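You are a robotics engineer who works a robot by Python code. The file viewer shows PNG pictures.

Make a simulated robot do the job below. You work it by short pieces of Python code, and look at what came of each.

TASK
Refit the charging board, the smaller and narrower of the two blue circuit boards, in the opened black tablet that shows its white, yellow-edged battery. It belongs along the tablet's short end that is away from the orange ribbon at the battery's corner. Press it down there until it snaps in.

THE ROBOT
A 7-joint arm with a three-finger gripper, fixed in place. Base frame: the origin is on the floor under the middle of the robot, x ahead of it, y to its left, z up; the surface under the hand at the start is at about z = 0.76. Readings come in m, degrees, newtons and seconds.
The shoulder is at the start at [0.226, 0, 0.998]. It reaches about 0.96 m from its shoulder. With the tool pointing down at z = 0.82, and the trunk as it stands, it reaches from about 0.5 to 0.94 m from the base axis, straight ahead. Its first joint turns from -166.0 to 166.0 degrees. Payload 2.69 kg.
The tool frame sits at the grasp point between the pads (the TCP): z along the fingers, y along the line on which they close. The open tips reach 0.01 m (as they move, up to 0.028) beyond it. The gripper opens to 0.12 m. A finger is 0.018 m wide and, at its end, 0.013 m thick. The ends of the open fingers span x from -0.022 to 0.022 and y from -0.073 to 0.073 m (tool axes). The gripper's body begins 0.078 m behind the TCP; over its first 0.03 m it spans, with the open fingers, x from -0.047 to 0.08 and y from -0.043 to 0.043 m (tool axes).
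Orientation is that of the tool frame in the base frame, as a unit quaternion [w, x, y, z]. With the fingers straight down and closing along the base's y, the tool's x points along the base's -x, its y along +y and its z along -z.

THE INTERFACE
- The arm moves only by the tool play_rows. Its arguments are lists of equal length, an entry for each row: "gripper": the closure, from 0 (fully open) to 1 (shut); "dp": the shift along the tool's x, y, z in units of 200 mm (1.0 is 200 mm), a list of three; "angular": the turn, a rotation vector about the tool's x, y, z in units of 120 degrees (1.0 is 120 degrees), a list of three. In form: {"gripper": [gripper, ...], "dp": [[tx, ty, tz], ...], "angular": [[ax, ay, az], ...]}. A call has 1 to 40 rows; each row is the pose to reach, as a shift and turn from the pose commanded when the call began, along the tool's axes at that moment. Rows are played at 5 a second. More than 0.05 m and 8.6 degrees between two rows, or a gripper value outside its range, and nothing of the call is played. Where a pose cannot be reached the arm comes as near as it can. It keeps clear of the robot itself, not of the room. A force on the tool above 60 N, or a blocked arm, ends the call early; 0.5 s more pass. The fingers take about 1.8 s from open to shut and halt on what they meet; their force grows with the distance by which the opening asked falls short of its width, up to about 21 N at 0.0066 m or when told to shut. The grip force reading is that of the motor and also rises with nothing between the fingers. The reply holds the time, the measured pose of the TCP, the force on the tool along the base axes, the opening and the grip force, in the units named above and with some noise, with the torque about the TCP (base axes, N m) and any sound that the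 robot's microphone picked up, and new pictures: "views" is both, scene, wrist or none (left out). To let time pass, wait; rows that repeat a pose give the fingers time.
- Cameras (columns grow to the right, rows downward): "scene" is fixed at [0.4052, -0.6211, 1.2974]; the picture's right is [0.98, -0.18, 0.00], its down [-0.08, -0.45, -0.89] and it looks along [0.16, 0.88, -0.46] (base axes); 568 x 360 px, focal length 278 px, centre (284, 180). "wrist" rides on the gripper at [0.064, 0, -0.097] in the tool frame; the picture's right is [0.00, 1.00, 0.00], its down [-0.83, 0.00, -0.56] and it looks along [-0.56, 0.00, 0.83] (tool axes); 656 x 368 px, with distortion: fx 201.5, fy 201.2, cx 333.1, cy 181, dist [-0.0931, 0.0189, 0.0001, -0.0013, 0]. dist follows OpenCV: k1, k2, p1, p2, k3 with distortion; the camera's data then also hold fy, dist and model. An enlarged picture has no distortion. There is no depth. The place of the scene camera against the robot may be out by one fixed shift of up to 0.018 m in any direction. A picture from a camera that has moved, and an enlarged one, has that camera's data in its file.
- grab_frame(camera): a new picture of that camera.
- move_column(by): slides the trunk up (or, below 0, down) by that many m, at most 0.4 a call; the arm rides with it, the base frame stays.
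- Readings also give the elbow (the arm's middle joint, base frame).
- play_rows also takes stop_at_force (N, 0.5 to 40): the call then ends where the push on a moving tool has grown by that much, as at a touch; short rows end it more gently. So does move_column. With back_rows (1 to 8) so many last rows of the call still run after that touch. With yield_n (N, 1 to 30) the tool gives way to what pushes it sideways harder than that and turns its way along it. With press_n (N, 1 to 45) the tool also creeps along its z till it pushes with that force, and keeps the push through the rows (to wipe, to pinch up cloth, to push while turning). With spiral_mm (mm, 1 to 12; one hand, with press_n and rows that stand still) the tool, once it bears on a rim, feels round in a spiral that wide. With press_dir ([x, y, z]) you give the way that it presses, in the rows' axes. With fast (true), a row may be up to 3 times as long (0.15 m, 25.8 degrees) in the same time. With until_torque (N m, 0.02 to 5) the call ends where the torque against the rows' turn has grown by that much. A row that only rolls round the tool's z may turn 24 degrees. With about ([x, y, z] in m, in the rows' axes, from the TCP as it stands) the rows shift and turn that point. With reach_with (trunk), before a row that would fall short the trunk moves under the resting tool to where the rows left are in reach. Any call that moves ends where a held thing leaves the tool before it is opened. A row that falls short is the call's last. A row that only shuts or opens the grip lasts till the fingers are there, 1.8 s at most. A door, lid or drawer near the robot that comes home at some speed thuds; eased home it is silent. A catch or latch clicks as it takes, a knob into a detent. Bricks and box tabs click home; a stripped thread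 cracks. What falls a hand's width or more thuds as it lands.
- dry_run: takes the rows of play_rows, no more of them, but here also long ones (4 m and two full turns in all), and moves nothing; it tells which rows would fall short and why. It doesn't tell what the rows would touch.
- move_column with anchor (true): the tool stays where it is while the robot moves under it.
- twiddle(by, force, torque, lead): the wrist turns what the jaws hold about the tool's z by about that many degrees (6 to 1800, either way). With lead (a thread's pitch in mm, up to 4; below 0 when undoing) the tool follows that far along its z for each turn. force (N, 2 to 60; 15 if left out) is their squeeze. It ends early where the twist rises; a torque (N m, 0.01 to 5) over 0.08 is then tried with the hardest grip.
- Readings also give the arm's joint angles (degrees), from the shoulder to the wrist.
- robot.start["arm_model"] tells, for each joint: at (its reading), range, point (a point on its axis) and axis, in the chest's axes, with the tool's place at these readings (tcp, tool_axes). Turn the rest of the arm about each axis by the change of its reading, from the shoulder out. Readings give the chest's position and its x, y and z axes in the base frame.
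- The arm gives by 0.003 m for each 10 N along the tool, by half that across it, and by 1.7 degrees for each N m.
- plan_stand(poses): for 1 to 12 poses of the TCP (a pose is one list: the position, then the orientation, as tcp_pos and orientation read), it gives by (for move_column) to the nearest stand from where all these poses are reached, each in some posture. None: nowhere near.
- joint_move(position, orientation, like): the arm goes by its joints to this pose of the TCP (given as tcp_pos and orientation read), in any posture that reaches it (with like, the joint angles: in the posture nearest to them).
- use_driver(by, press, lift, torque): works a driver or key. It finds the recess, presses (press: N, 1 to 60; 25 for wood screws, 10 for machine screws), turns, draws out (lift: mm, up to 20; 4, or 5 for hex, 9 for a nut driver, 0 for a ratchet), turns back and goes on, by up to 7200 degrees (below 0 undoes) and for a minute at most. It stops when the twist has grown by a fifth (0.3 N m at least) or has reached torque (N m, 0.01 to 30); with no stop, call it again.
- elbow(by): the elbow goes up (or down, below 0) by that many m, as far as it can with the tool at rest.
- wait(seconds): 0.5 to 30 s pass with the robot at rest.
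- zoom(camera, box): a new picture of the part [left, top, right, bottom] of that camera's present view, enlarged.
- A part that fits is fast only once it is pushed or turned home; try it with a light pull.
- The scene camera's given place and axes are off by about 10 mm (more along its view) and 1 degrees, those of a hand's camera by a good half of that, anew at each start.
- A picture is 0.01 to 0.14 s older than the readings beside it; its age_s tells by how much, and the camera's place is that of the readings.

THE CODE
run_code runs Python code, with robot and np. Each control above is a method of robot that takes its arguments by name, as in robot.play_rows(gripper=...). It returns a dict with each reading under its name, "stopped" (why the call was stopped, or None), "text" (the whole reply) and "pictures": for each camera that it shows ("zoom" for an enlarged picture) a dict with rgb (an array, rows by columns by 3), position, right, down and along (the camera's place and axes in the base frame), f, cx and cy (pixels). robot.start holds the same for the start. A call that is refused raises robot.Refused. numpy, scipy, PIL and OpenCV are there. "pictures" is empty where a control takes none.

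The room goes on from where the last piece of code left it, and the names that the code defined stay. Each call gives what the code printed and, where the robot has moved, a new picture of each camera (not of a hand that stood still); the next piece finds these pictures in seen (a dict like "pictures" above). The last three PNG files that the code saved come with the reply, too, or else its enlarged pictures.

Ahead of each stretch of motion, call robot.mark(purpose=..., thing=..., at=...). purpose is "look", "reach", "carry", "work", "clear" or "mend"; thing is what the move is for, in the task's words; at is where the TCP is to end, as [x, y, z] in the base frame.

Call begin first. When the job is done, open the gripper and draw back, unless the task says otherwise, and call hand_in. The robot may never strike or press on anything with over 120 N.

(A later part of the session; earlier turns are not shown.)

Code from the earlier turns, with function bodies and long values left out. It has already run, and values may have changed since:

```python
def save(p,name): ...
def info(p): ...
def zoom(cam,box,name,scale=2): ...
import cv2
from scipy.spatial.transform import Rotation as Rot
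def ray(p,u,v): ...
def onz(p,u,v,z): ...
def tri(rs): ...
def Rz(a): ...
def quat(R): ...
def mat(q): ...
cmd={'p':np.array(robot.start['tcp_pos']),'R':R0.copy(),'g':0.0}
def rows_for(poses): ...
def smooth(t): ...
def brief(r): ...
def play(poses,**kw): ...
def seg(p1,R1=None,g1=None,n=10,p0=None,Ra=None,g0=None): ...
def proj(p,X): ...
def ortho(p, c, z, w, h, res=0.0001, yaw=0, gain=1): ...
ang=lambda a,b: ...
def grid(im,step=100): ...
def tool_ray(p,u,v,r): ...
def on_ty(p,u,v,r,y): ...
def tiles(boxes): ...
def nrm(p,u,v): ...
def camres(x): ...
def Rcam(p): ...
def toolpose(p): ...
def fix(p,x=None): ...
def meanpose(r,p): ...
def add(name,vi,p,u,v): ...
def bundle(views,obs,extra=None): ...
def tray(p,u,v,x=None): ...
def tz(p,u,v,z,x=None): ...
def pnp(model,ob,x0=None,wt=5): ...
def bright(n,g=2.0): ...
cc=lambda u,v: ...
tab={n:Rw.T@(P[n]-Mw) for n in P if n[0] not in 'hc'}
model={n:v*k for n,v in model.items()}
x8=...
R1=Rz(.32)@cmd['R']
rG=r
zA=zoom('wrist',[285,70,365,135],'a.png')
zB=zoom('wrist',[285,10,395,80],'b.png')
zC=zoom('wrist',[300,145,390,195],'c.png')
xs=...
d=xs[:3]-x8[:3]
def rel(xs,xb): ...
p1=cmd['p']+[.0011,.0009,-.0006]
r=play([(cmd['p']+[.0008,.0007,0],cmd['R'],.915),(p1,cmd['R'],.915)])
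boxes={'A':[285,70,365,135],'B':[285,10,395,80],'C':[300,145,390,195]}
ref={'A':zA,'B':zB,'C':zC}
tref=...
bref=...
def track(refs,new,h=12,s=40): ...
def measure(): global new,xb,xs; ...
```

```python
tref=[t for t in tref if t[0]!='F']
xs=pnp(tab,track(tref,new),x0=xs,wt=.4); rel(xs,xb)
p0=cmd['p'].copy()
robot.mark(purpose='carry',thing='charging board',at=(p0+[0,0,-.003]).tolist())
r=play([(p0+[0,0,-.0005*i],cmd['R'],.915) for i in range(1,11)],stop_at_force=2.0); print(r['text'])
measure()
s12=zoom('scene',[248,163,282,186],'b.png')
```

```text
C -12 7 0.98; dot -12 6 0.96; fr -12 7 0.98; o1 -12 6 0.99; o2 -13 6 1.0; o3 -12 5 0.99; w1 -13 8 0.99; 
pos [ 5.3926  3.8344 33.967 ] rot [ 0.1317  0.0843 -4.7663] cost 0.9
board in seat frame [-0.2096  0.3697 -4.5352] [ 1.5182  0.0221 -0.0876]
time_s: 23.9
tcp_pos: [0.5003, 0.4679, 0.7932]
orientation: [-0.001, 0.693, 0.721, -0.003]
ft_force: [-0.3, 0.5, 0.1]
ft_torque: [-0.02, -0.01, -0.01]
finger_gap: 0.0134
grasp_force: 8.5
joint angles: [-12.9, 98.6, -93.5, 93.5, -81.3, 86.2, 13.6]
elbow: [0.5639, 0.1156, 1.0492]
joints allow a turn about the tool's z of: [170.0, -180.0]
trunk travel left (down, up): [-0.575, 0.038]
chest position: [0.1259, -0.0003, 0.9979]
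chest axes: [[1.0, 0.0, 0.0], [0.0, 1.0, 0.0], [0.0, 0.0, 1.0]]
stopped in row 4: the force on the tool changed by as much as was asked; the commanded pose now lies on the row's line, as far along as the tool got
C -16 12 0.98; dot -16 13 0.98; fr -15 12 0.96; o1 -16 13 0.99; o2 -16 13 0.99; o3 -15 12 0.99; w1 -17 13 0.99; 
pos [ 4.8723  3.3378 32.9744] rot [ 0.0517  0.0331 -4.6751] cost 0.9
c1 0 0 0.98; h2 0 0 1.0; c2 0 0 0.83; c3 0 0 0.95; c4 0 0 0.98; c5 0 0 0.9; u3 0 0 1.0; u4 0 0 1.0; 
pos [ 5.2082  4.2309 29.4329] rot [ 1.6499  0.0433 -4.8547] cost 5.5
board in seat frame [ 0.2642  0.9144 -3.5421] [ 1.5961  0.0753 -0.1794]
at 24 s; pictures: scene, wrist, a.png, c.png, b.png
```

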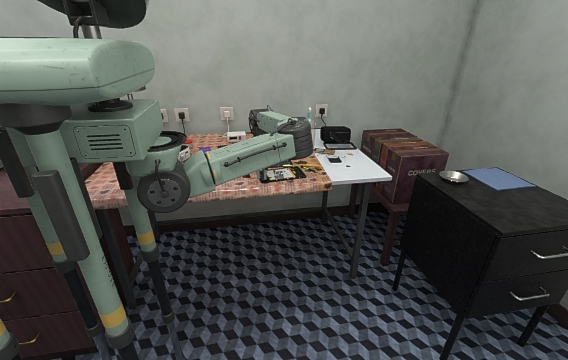

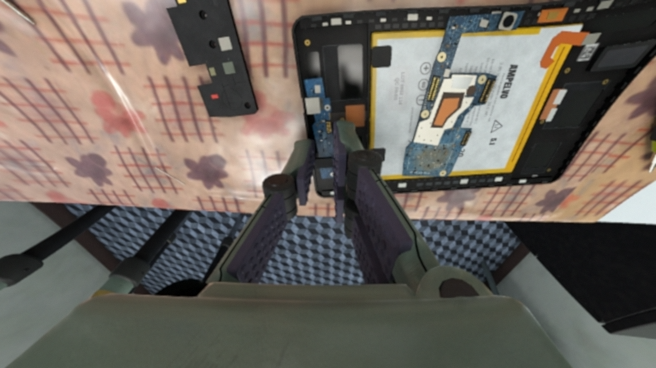

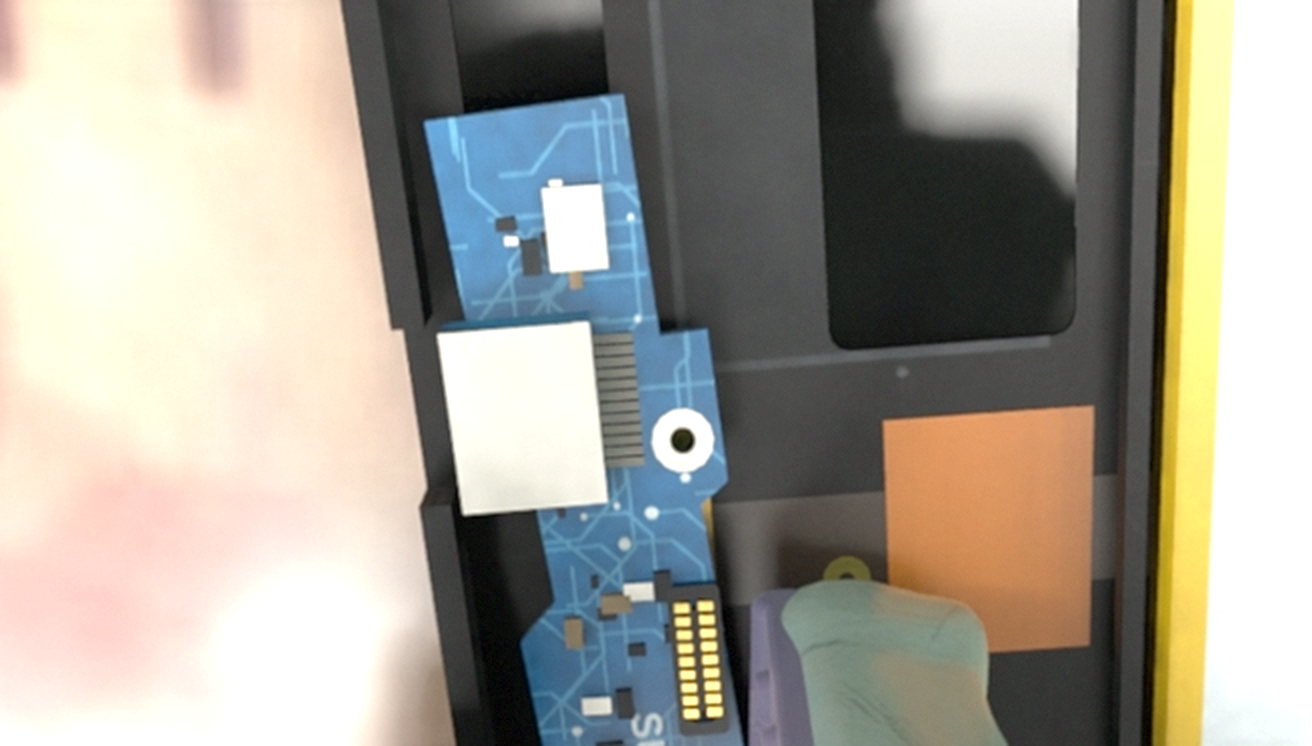

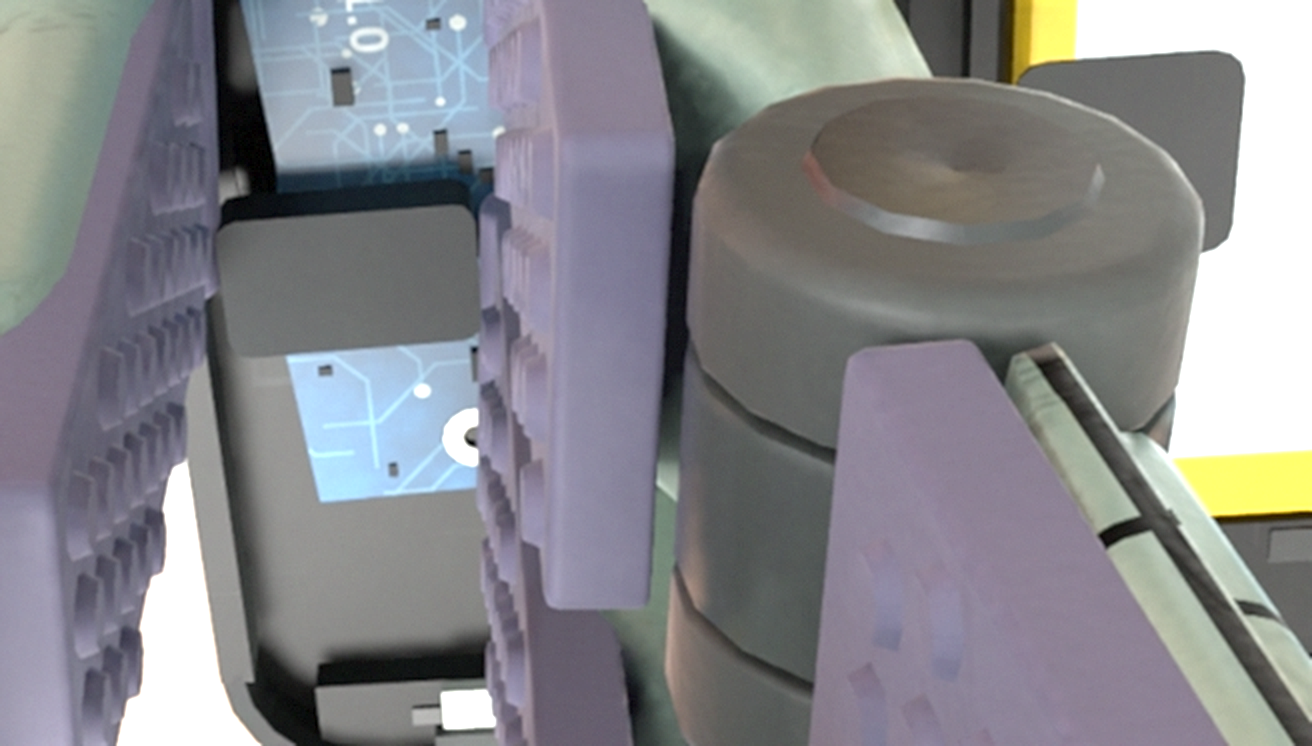

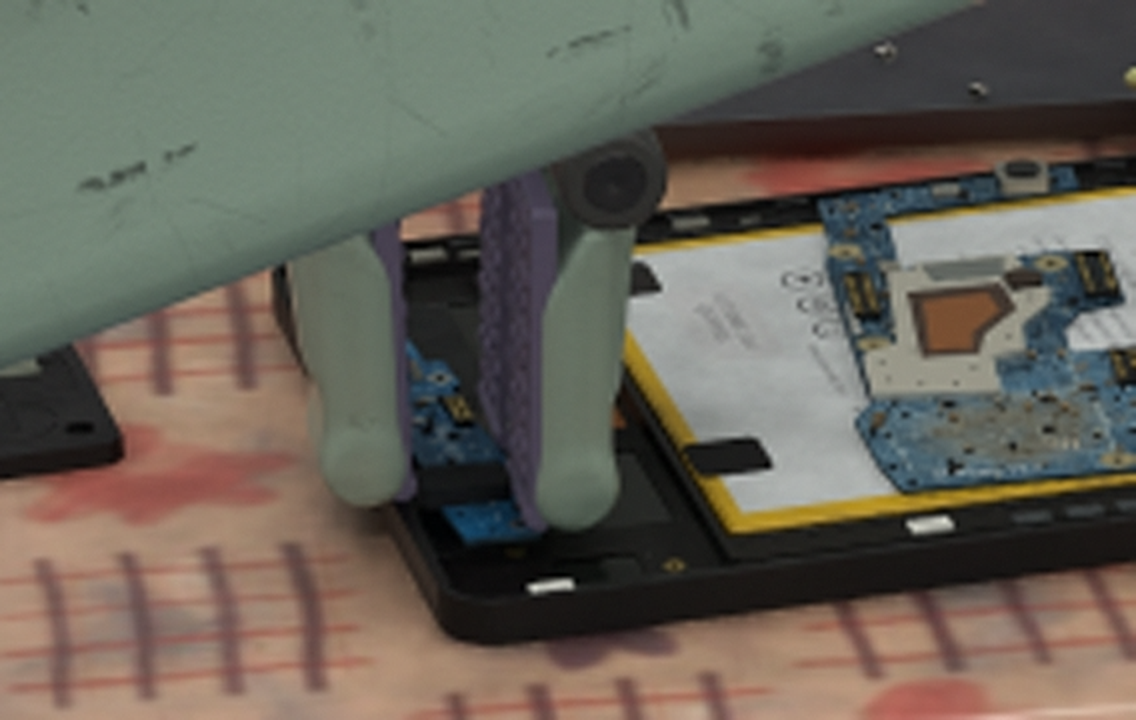

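```python
p1=cmd['p']+[-.0006,-.0002,0]
robot.mark(purpose='carry',thing='charging board',at=p1.tolist())
r=play([(p1,cmd['R'],.915),(p1,cmd['R'],.915),(p1,cmd['R'],.85)]); print(r['text'])
measure()
s12=zoom('scene',[248,163,282,186],'b.png')
```

```text
time_s: 24.8
tcp_pos: [0.4999, 0.4674, 0.7937]
orientation: [-0.001, 0.693, 0.721, -0.003]
ft_force: [0.3, 0.0, 0.6]
mean force: [0.54, -0.38, 0.42]
ft_torque: [-0.03, 0.02, 0.02]
finger_gap: 0.0178
grasp_force: 0.1
joint angles: [-12.8, 98.6, -93.4, 93.7, -81.3, 86.2, 13.7]
elbow: [0.5653, 0.111, 1.0502]
joints allow a turn about the tool's z of: [170.0, -180.0]
trunk travel left (down, up): [-0.575, 0.038]
chest position: [0.1259, -0.0003, 0.9979]
chest axes: [[1.0, 0.0, 0.0], [0.0, 1.0, 0.0], [0.0, 0.0, 1.0]]
C -14 7 0.99; dot -14 7 0.96; fr -14 7 0.98; o1 -14 7 0.99; o2 -14 7 1.0; o3 -13 7 1.0; w1 -15 8 0.99; 
pos [ 5.3669  3.6059 33.482 ] rot [ 0.043  -0.0278 -4.7513] cost 0.9
c1 -9 -17 0.98; h2 -2 -4 0.78; c2 4 -2 0.83; c3 1 1 0.92; c4 -1 -2 0.89; c5 -1 -7 0.87; u3 -1 -4 0.99; u4 -2 -6 0.99; 
pos [ 4.6508  3.5493 33.2832] rot [ 0.4039 -0.0932 -3.9945] cost 8.5
board in seat frame [-0.7091 -0.1158 -0.1983] [ 0.3634 -0.0502  0.7567]
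at 25 s; pictures: scene, wrist, a.png, c.png, b.png
```

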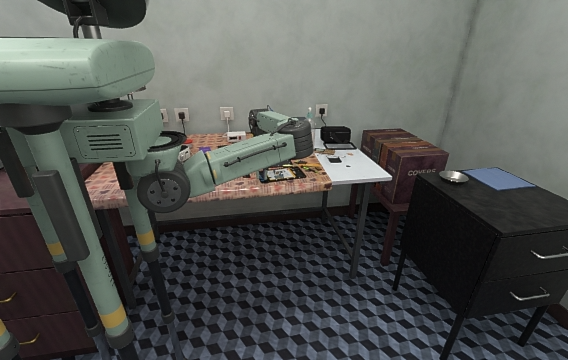

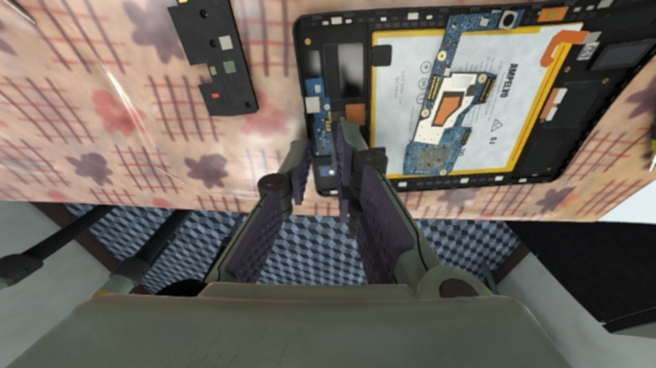

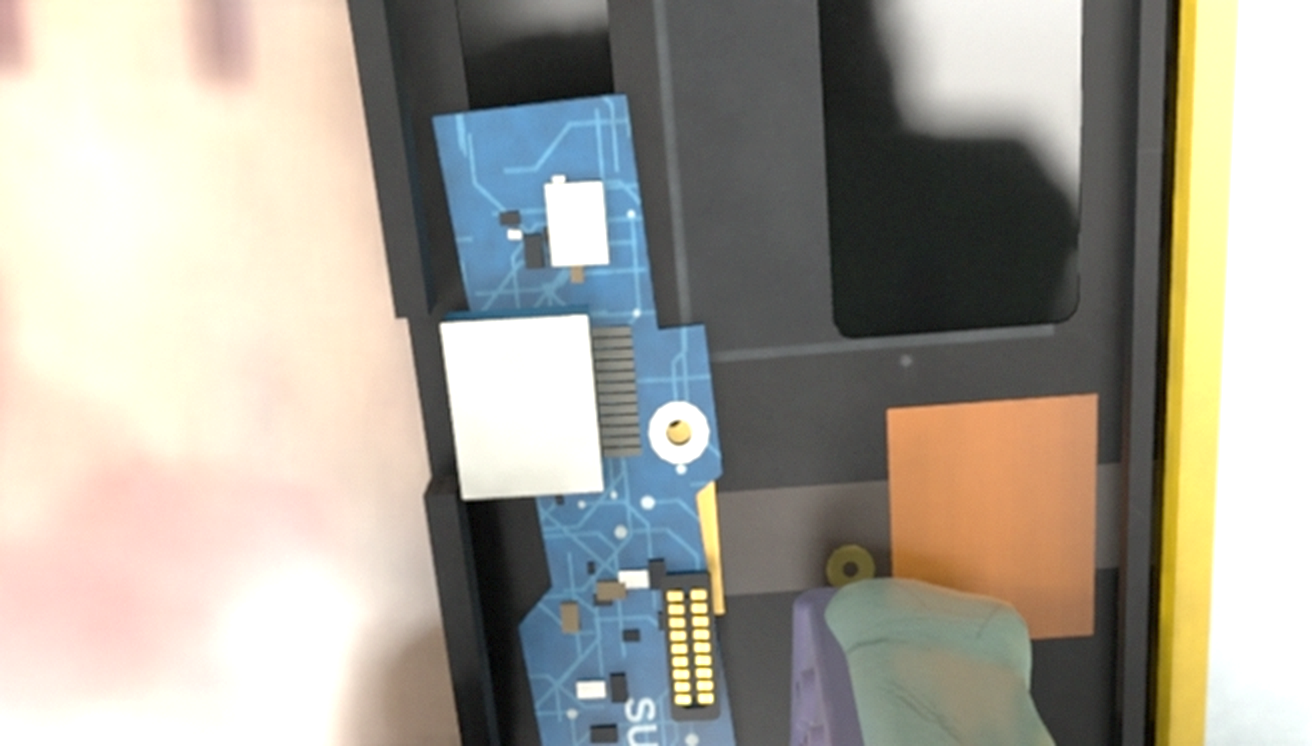

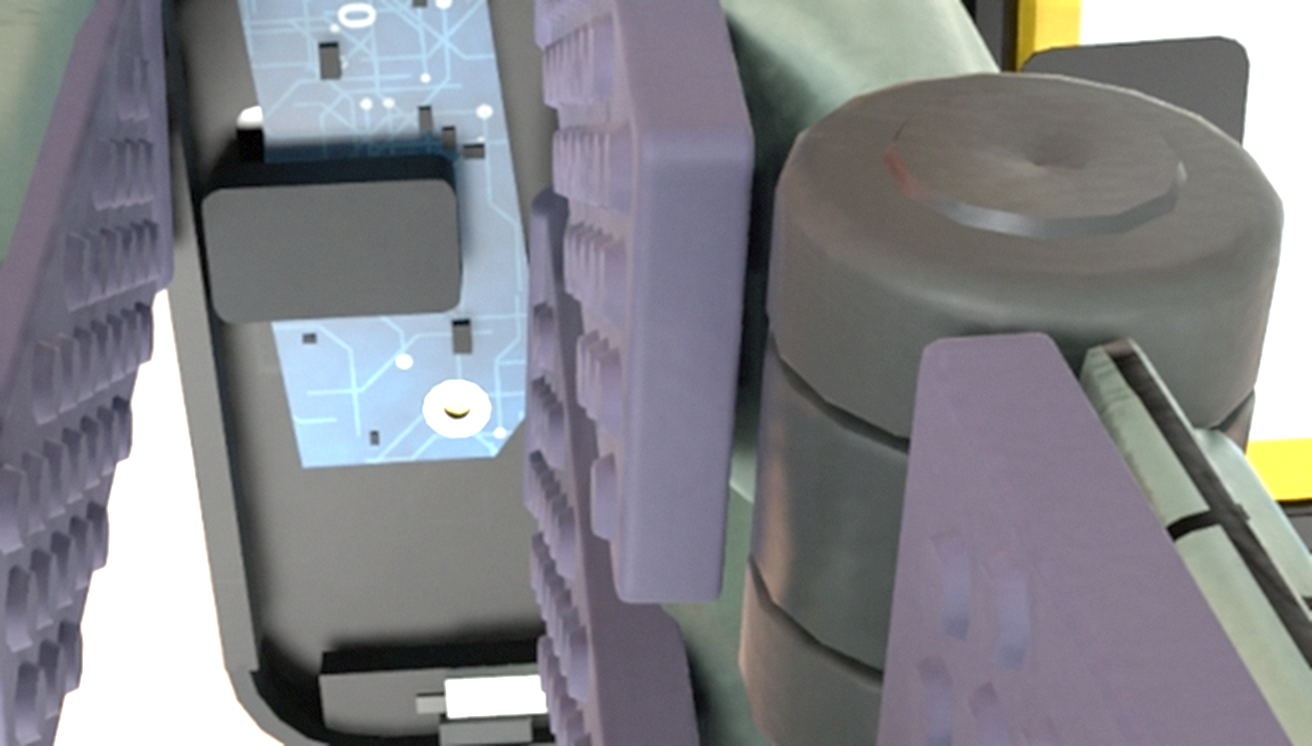

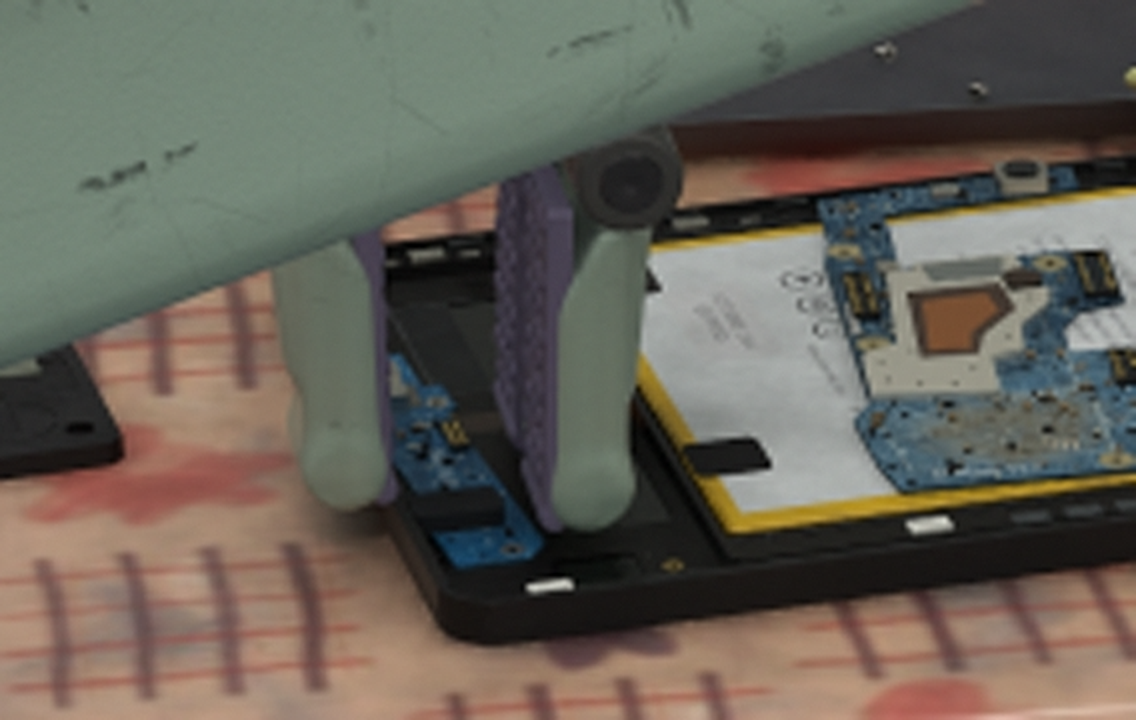

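```python
Rs=cmd['R']@Rot.from_rotvec([0,0,xs[5]]).as_matrix(); Ps=cmd['p']+cmd['R']@xs[:3]
Rp=Rs@Rot.from_euler('x',-8,degrees=True).as_matrix()
bulb=np.array([0,-.00885,.029])
pc=Ps+Rs@np.array([.0058,-.0045,-.0009])-Rp@bulb   # TCP at touch
print(Ps,pc,cmd['p'])
p0=cmd['p'].copy(); Ra=cmd['R']; rv=Rot.from_matrix(Ra.T@Rp).as_rotvec()
pe=pc+[0,0,.003]
poses=[]
for t,zz,g in [(0,.002,.85),(.08,.0045,.85),(.25,.006,.88),(.5,.006,.93),(.75,.0055,.975),(.92,.004,.975),(1,.002,.975),(1,0,.975)]:
    poses.append((p0+(pe-p0)*t+[0,0,zz],Ra@Rot.from_rotvec(rv*t).as_matrix(),g))
robot.mark(purpose='reach',thing='charging board',at=pe.tolist())
r=play(poses); print(r['text'])
zP=zoom('wrist',[240,75,380,205],'a.png'); bright('a.png',1.6)
s12=zoom('scene',[248,163,282,186],'b.png')
```

```text
[0.5029 0.4731 0.7597] [0.5026 0.479  0.7905] [0.4997 0.4677 0.7932]
time_s: 26.9
tcp_pos: [0.5005, 0.4788, 0.7936]
orientation: [0.045, 0.661, 0.747, 0.05]
ft_force: [-0.6, 0.2, 0.3]
ft_torque: [0.0, 0.01, 0.0]
finger_gap: 0.0025
grasp_force: 0.1
joint angles: [-15.2, 100.9, -95.7, 95.6, -87.1, 85.2, 13.5]
elbow: [0.5579, 0.1241, 1.0618]
joints allow a turn about the tool's z of: [160.0, -180.0]
trunk travel left (down, up): [-0.575, 0.038]
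chest position: [0.1259, -0.0003, 0.9979]
chest axes: [[1.0, 0.0, 0.0], [0.0, 1.0, 0.0], [0.0, 0.0, 1.0]]
at 27 s; pictures: scene, wrist, a.png, b.png
```

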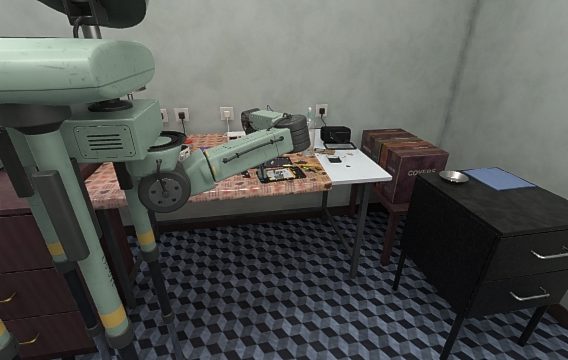

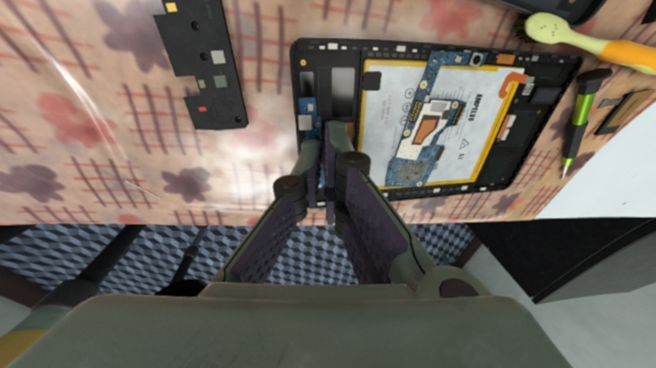

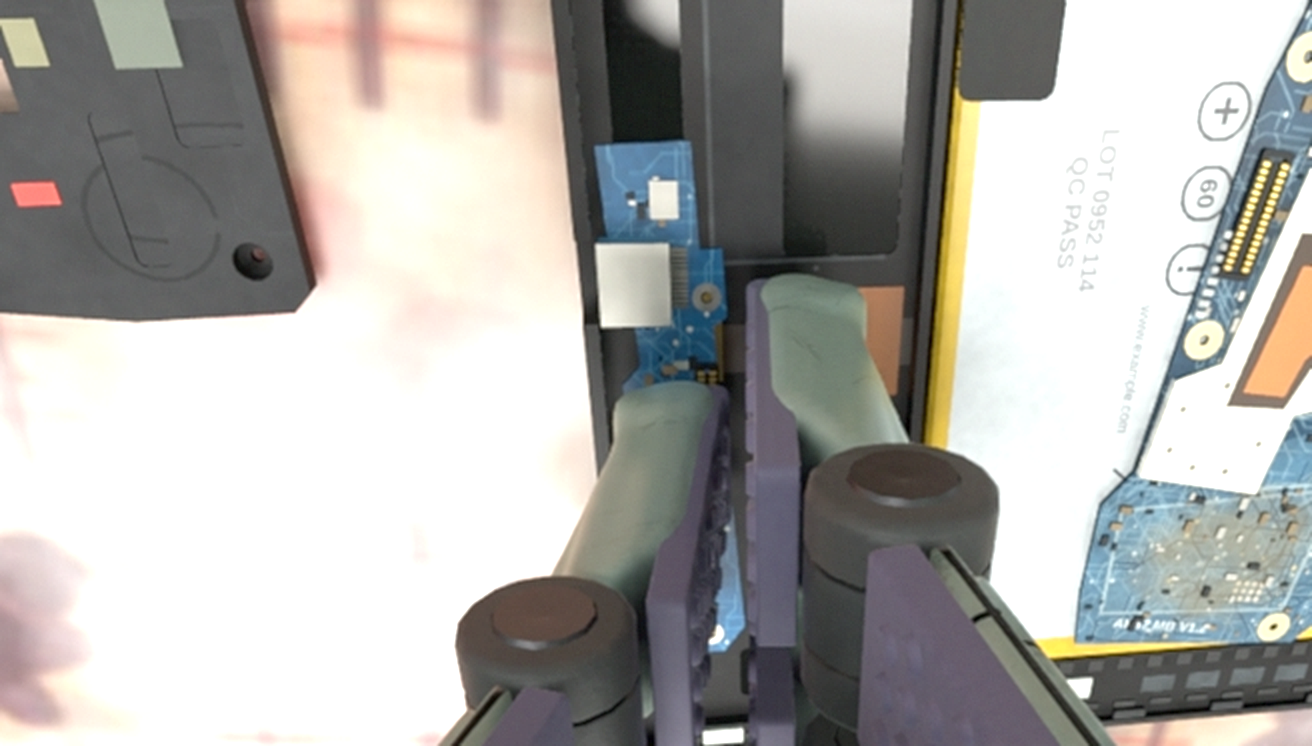

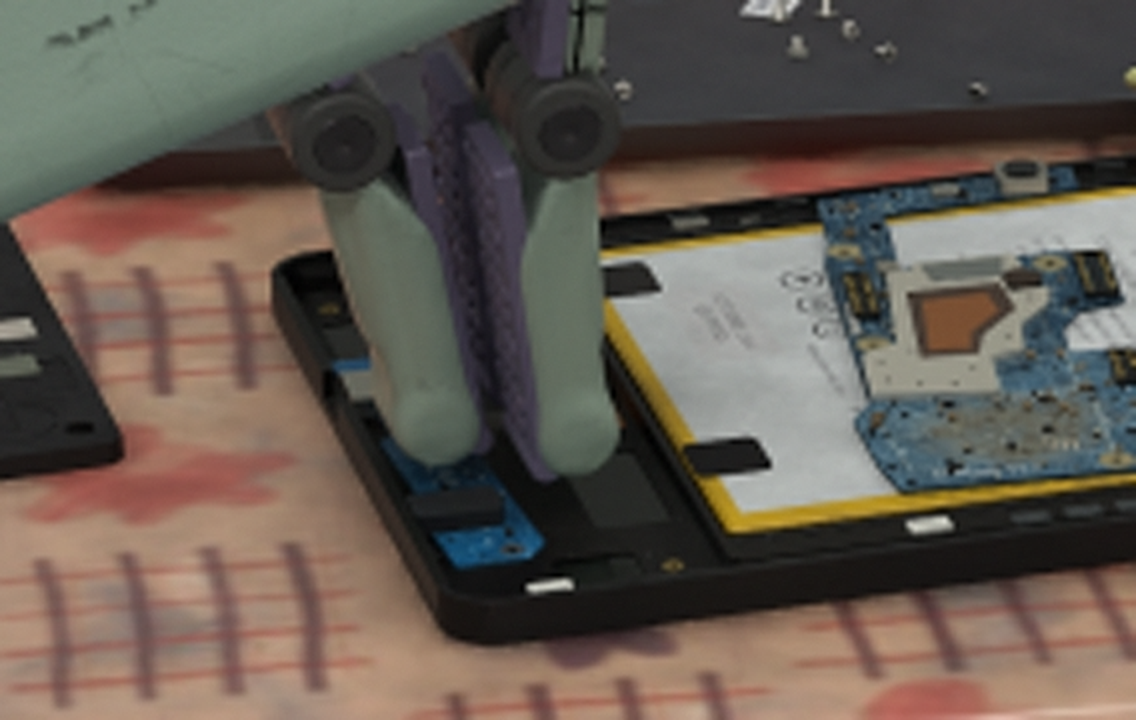

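```python
p0=cmd['p'].copy()
robot.mark(purpose='work',thing='charging board',at=(p0+[0,0,-.0035]).tolist())
ds=[1,2,2.8,3.5,4.2,4.9,5.6,6.3,7,7.5,8,8]
r=play([(p0+[0,0,-d/1000],cmd['R'],.975) for d in ds],stop_at_force=30); print(r['text'])
zQ=zoom('wrist',[285,85,365,150],'a.png'); bright('a.png',1.6)
s13=zoom('scene',[248,163,282,186],'b.png')
```

```text
time_s: 29.4
tcp_pos: [0.5002, 0.4794, 0.7895]
orientation: [0.045, 0.661, 0.747, 0.05]
ft_force: [-1.8, 0.0, 8.3]
ft_torque: [-0.01, 0.04, 0.0]
finger_gap: 0.0015
grasp_force: 0.1
joint angles: [-15.3, 100.6, -96.0, 95.8, -87.5, 84.8, 13.7]
elbow: [0.5595, 0.1262, 1.0603]
joints allow a turn about the tool's z of: [160.0, -180.0]
trunk travel left (down, up): [-0.575, 0.038]
chest position: [0.1256, -0.0006, 0.998]
chest axes: [[1.0, 0.0, 0.0005], [0.0, 1.0, 0.0005], [-0.0005, -0.0005, 1.0]]
heard: snap
at 29 s; pictures: scene, wrist, a.png, b.png
```

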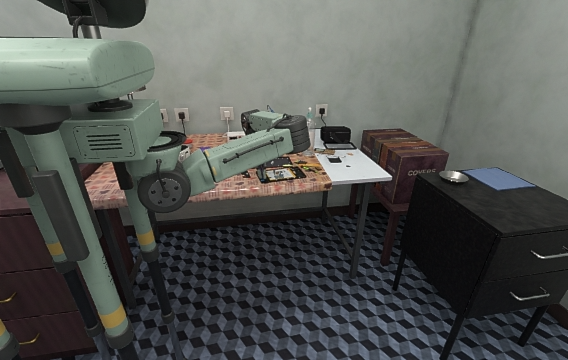

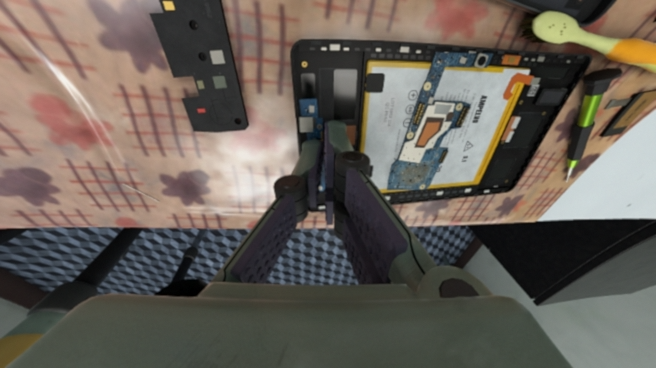

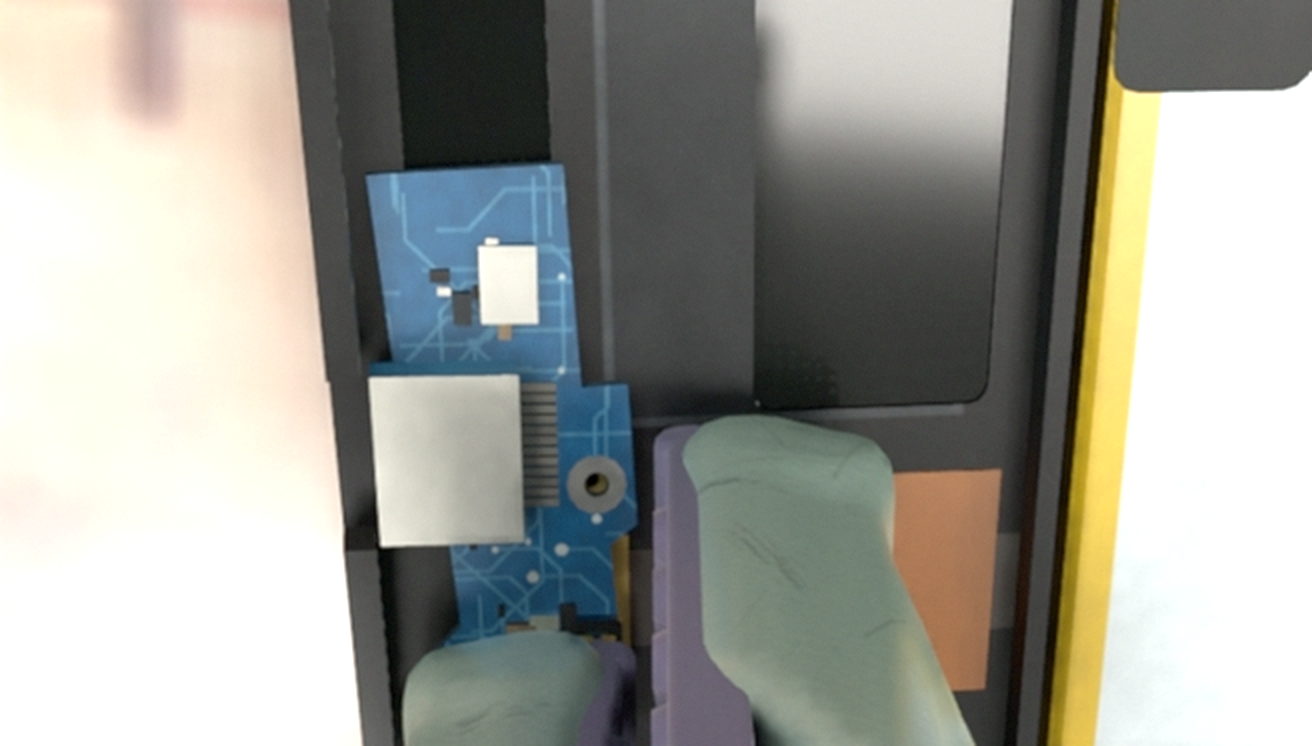

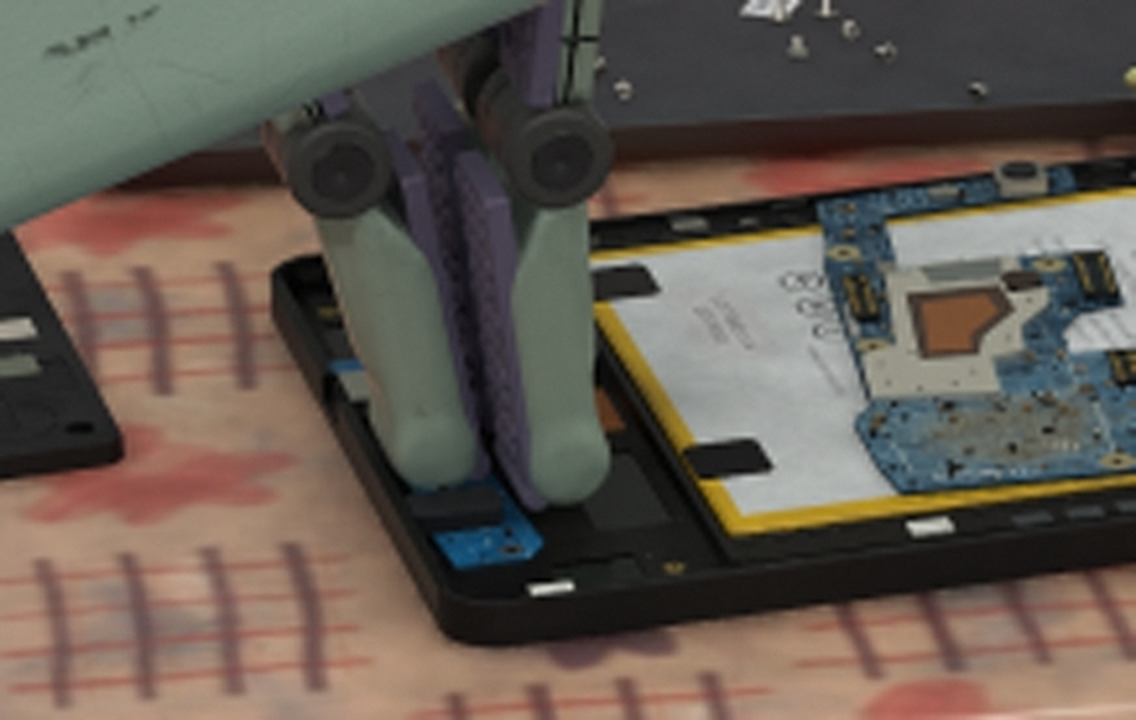

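```python
p0=cmd['p'].copy(); ey_=Rs[:,1]
pl=[p0+[0,0,.0012],p0+[0,0,.0022],p0+[0,0,.0022]+ey_*.001,p0+[0,0,.0022]+ey_*.002,p0+[0,0,.0022]+ey_*.0027]
robot.mark(purpose='work',thing='charging board',at=pl[-1].tolist())
r=play([(p,cmd['R'],.975) for p in pl]); print(r['text'])
zR=zoom('wrist',[285,85,365,150],'a.png'); bright('a.png',1.6)
s14=zoom('scene',[248,163,282,186],'b.png')
```

```text
time_s: 30.7
tcp_pos: [0.5026, 0.4794, 0.7908]
orientation: [0.045, 0.662, 0.747, 0.049]
ft_force: [-2.0, 1.7, 4.2]
ft_torque: [0.02, 0.05, 0.02]
finger_gap: 0.0024
grasp_force: 0.2
joint angles: [-15.3, 100.6, -96.0, 95.4, -87.3, 84.9, 13.3]
elbow: [0.5595, 0.1262, 1.0603]
joints allow a turn about the tool's z of: [160.0, -180.0]
trunk travel left (down, up): [-0.575, 0.038]
chest position: [0.1257, -0.0005, 0.9979]
chest axes: [[1.0, 0.0, 0.0004], [0.0, 1.0, 0.0002], [-0.0004, -0.0002, 1.0]]
at 31 s; pictures: scene, wrist, a.png, b.png
```

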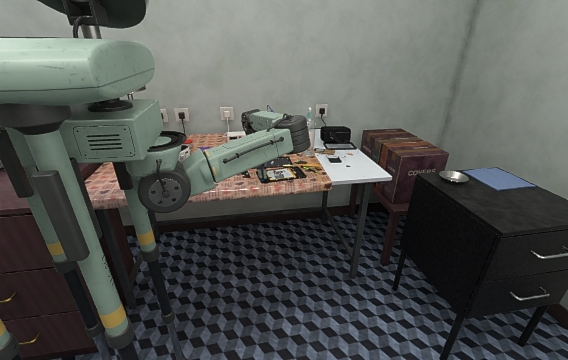

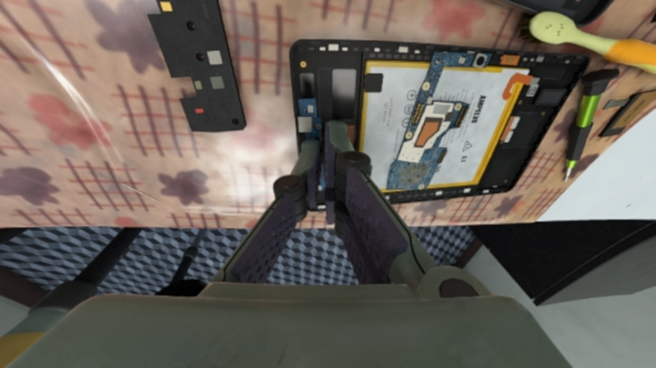

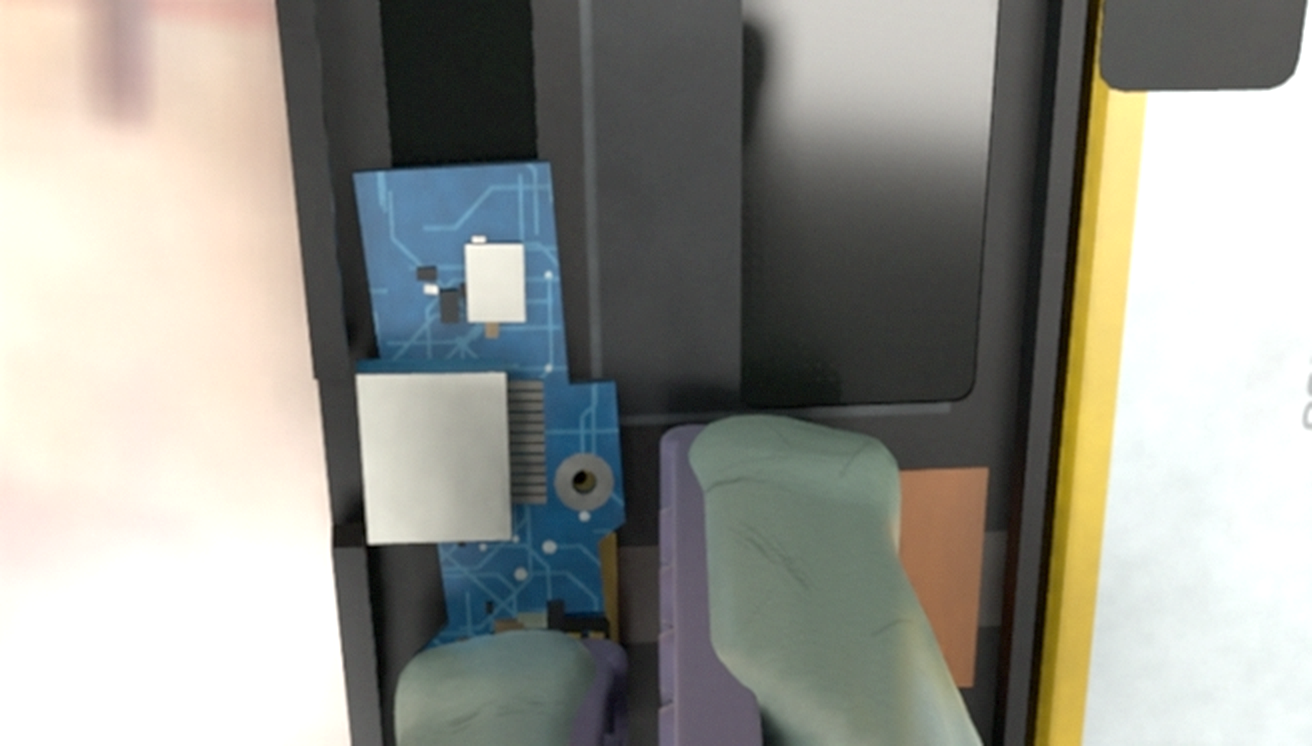

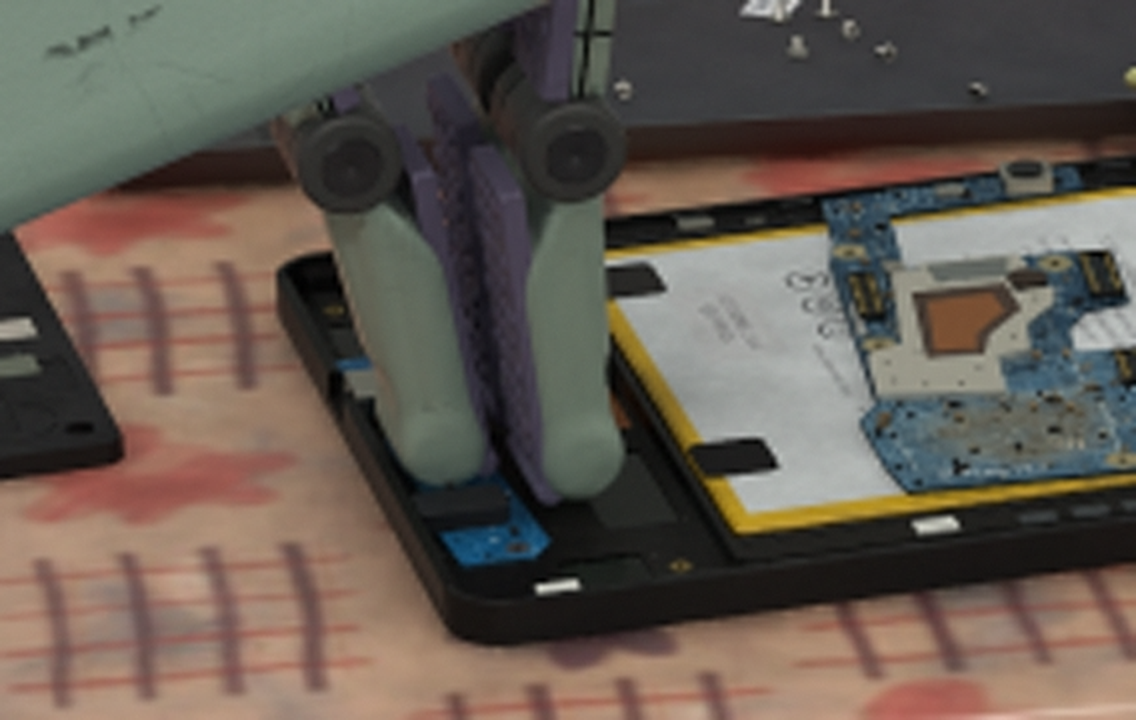

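```python
p1=cmd['p']+[-.01,0,.125]
robot.mark(purpose='clear',thing='charging board',at=p1.tolist())
ps=seg(p1,Rs,n=13)
gs=[.975]*3+list(np.linspace(.87,0,9))+[0]
r=play([(p,R,g) for (p,R,_),g in zip(ps,gs)]); print(r['text'])
zoom('wrist',[295,65,375,135],'a.png'); bright('a.png',1.6)
zoom('wrist',[240,30,500,160],'b.png')
_=zoom('scene',[225,135,335,205],'c.png')
```

```text
time_s: 33.6
tcp_pos: [0.4939, 0.4797, 0.9137]
orientation: [0.002, 0.662, 0.749, 0.001]
ft_force: [-0.4, 0.8, 0.5]
ft_torque: [-0.03, 0.02, 0.01]
finger_gap: 0.1199
grasp_force: 0.1
joint angles: [-15.4, 107.1, -85.5, 87.3, -73.2, 95.2, 7.1]
elbow: [0.5488, 0.1242, 1.1068]
joints allow a turn about the tool's z of: [170.0, -180.0]
trunk travel left (down, up): [-0.575, 0.038]
chest position: [0.1259, -0.0003, 0.9979]
chest axes: [[1.0, 0.0, 0.0], [0.0, 1.0, 0.0], [0.0, 0.0, 1.0]]
at 34 s; pictures: scene, wrist, a.png, b.png, c.png
```

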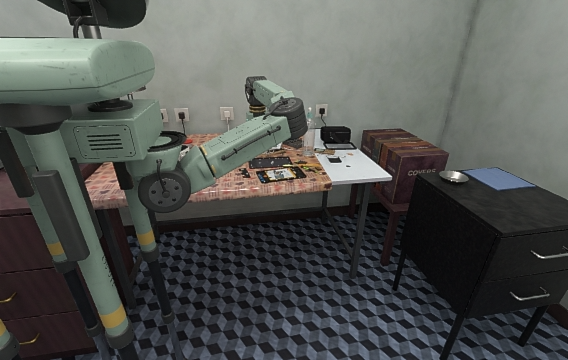

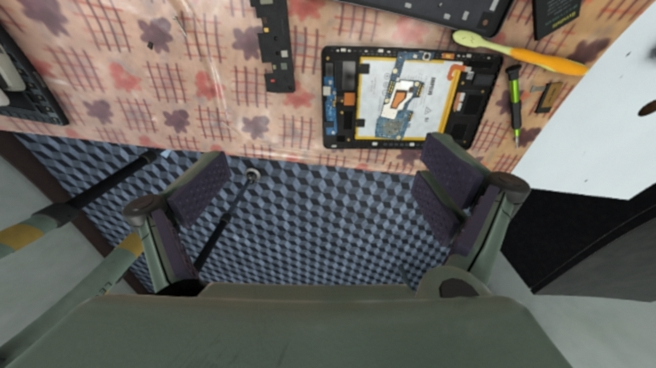

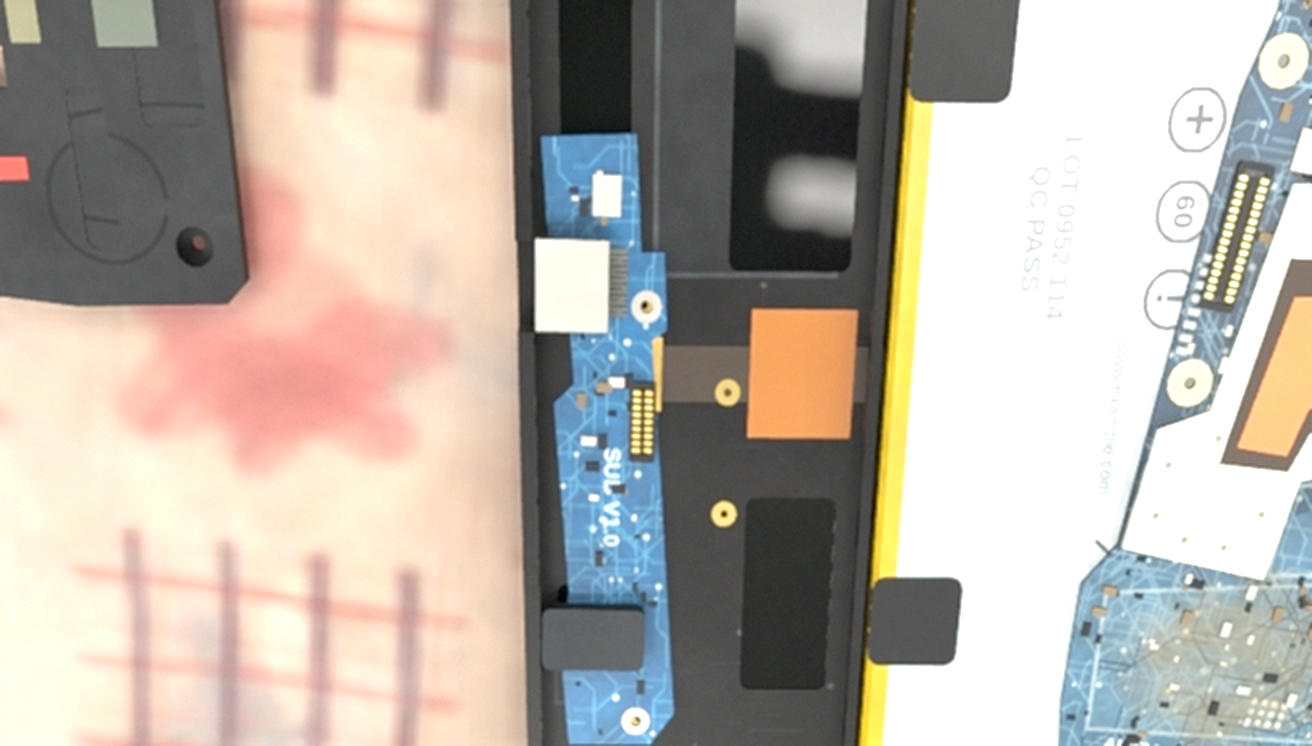

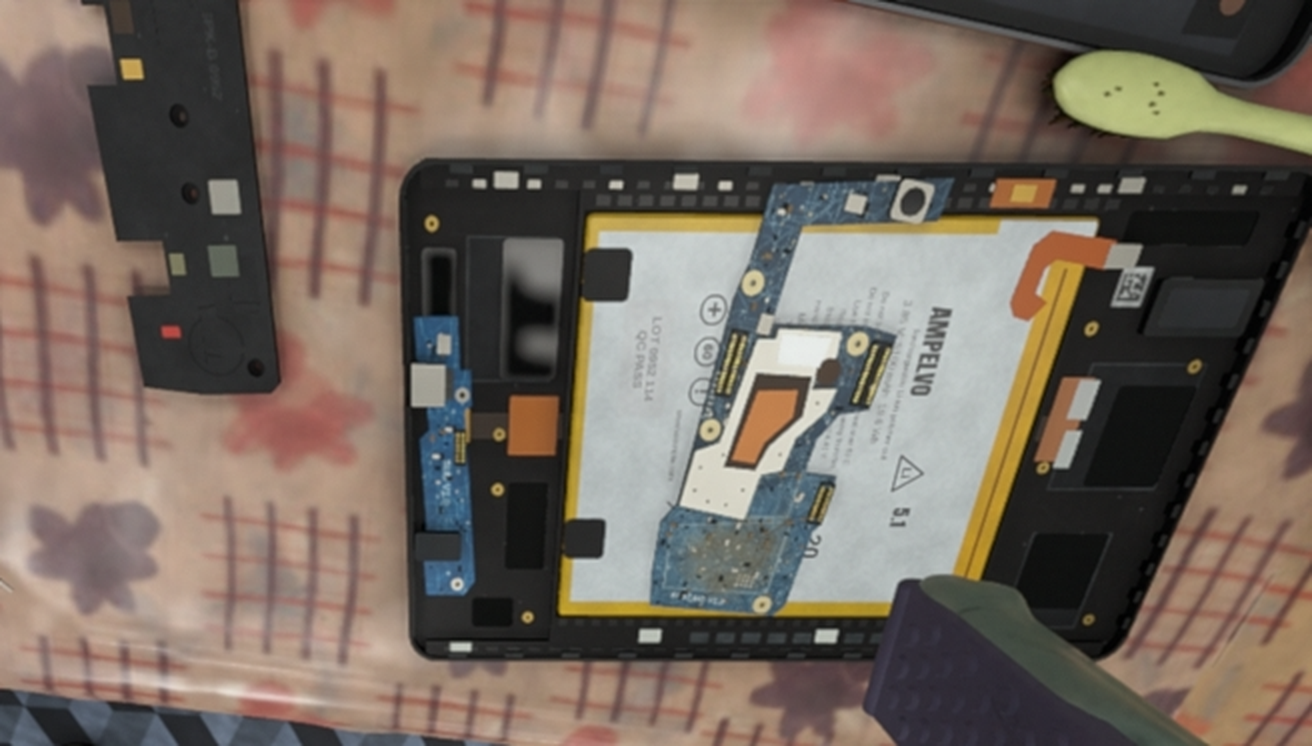

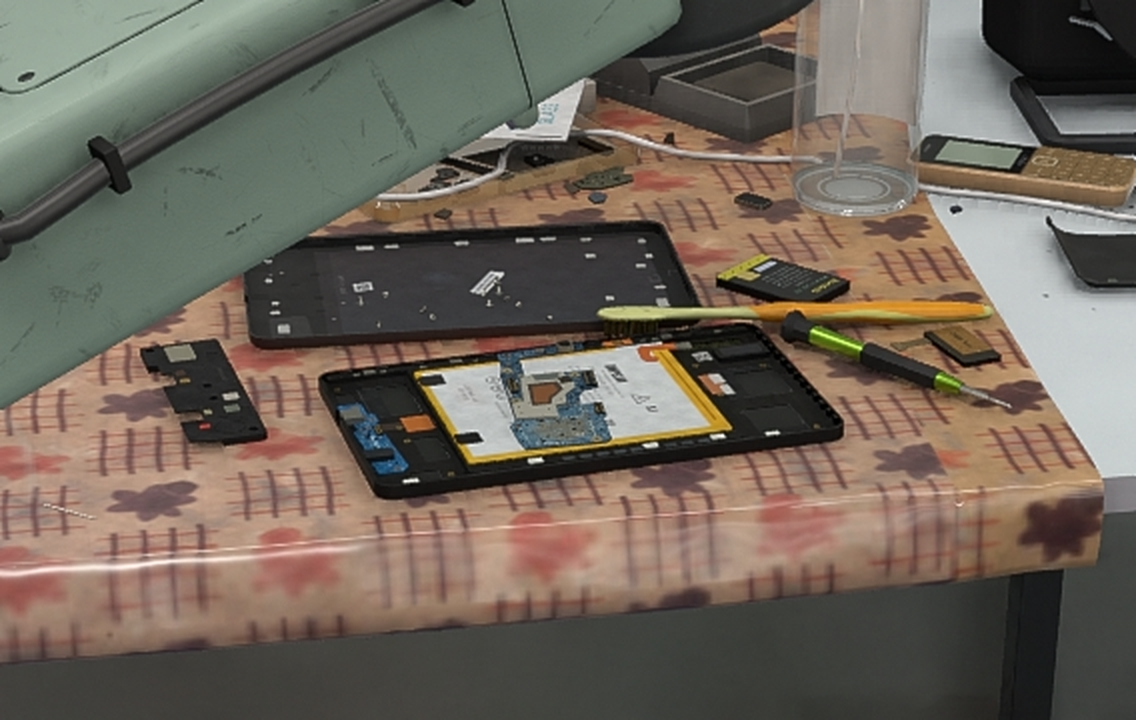

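Request:
hand_in()

```text
Handed in.
```

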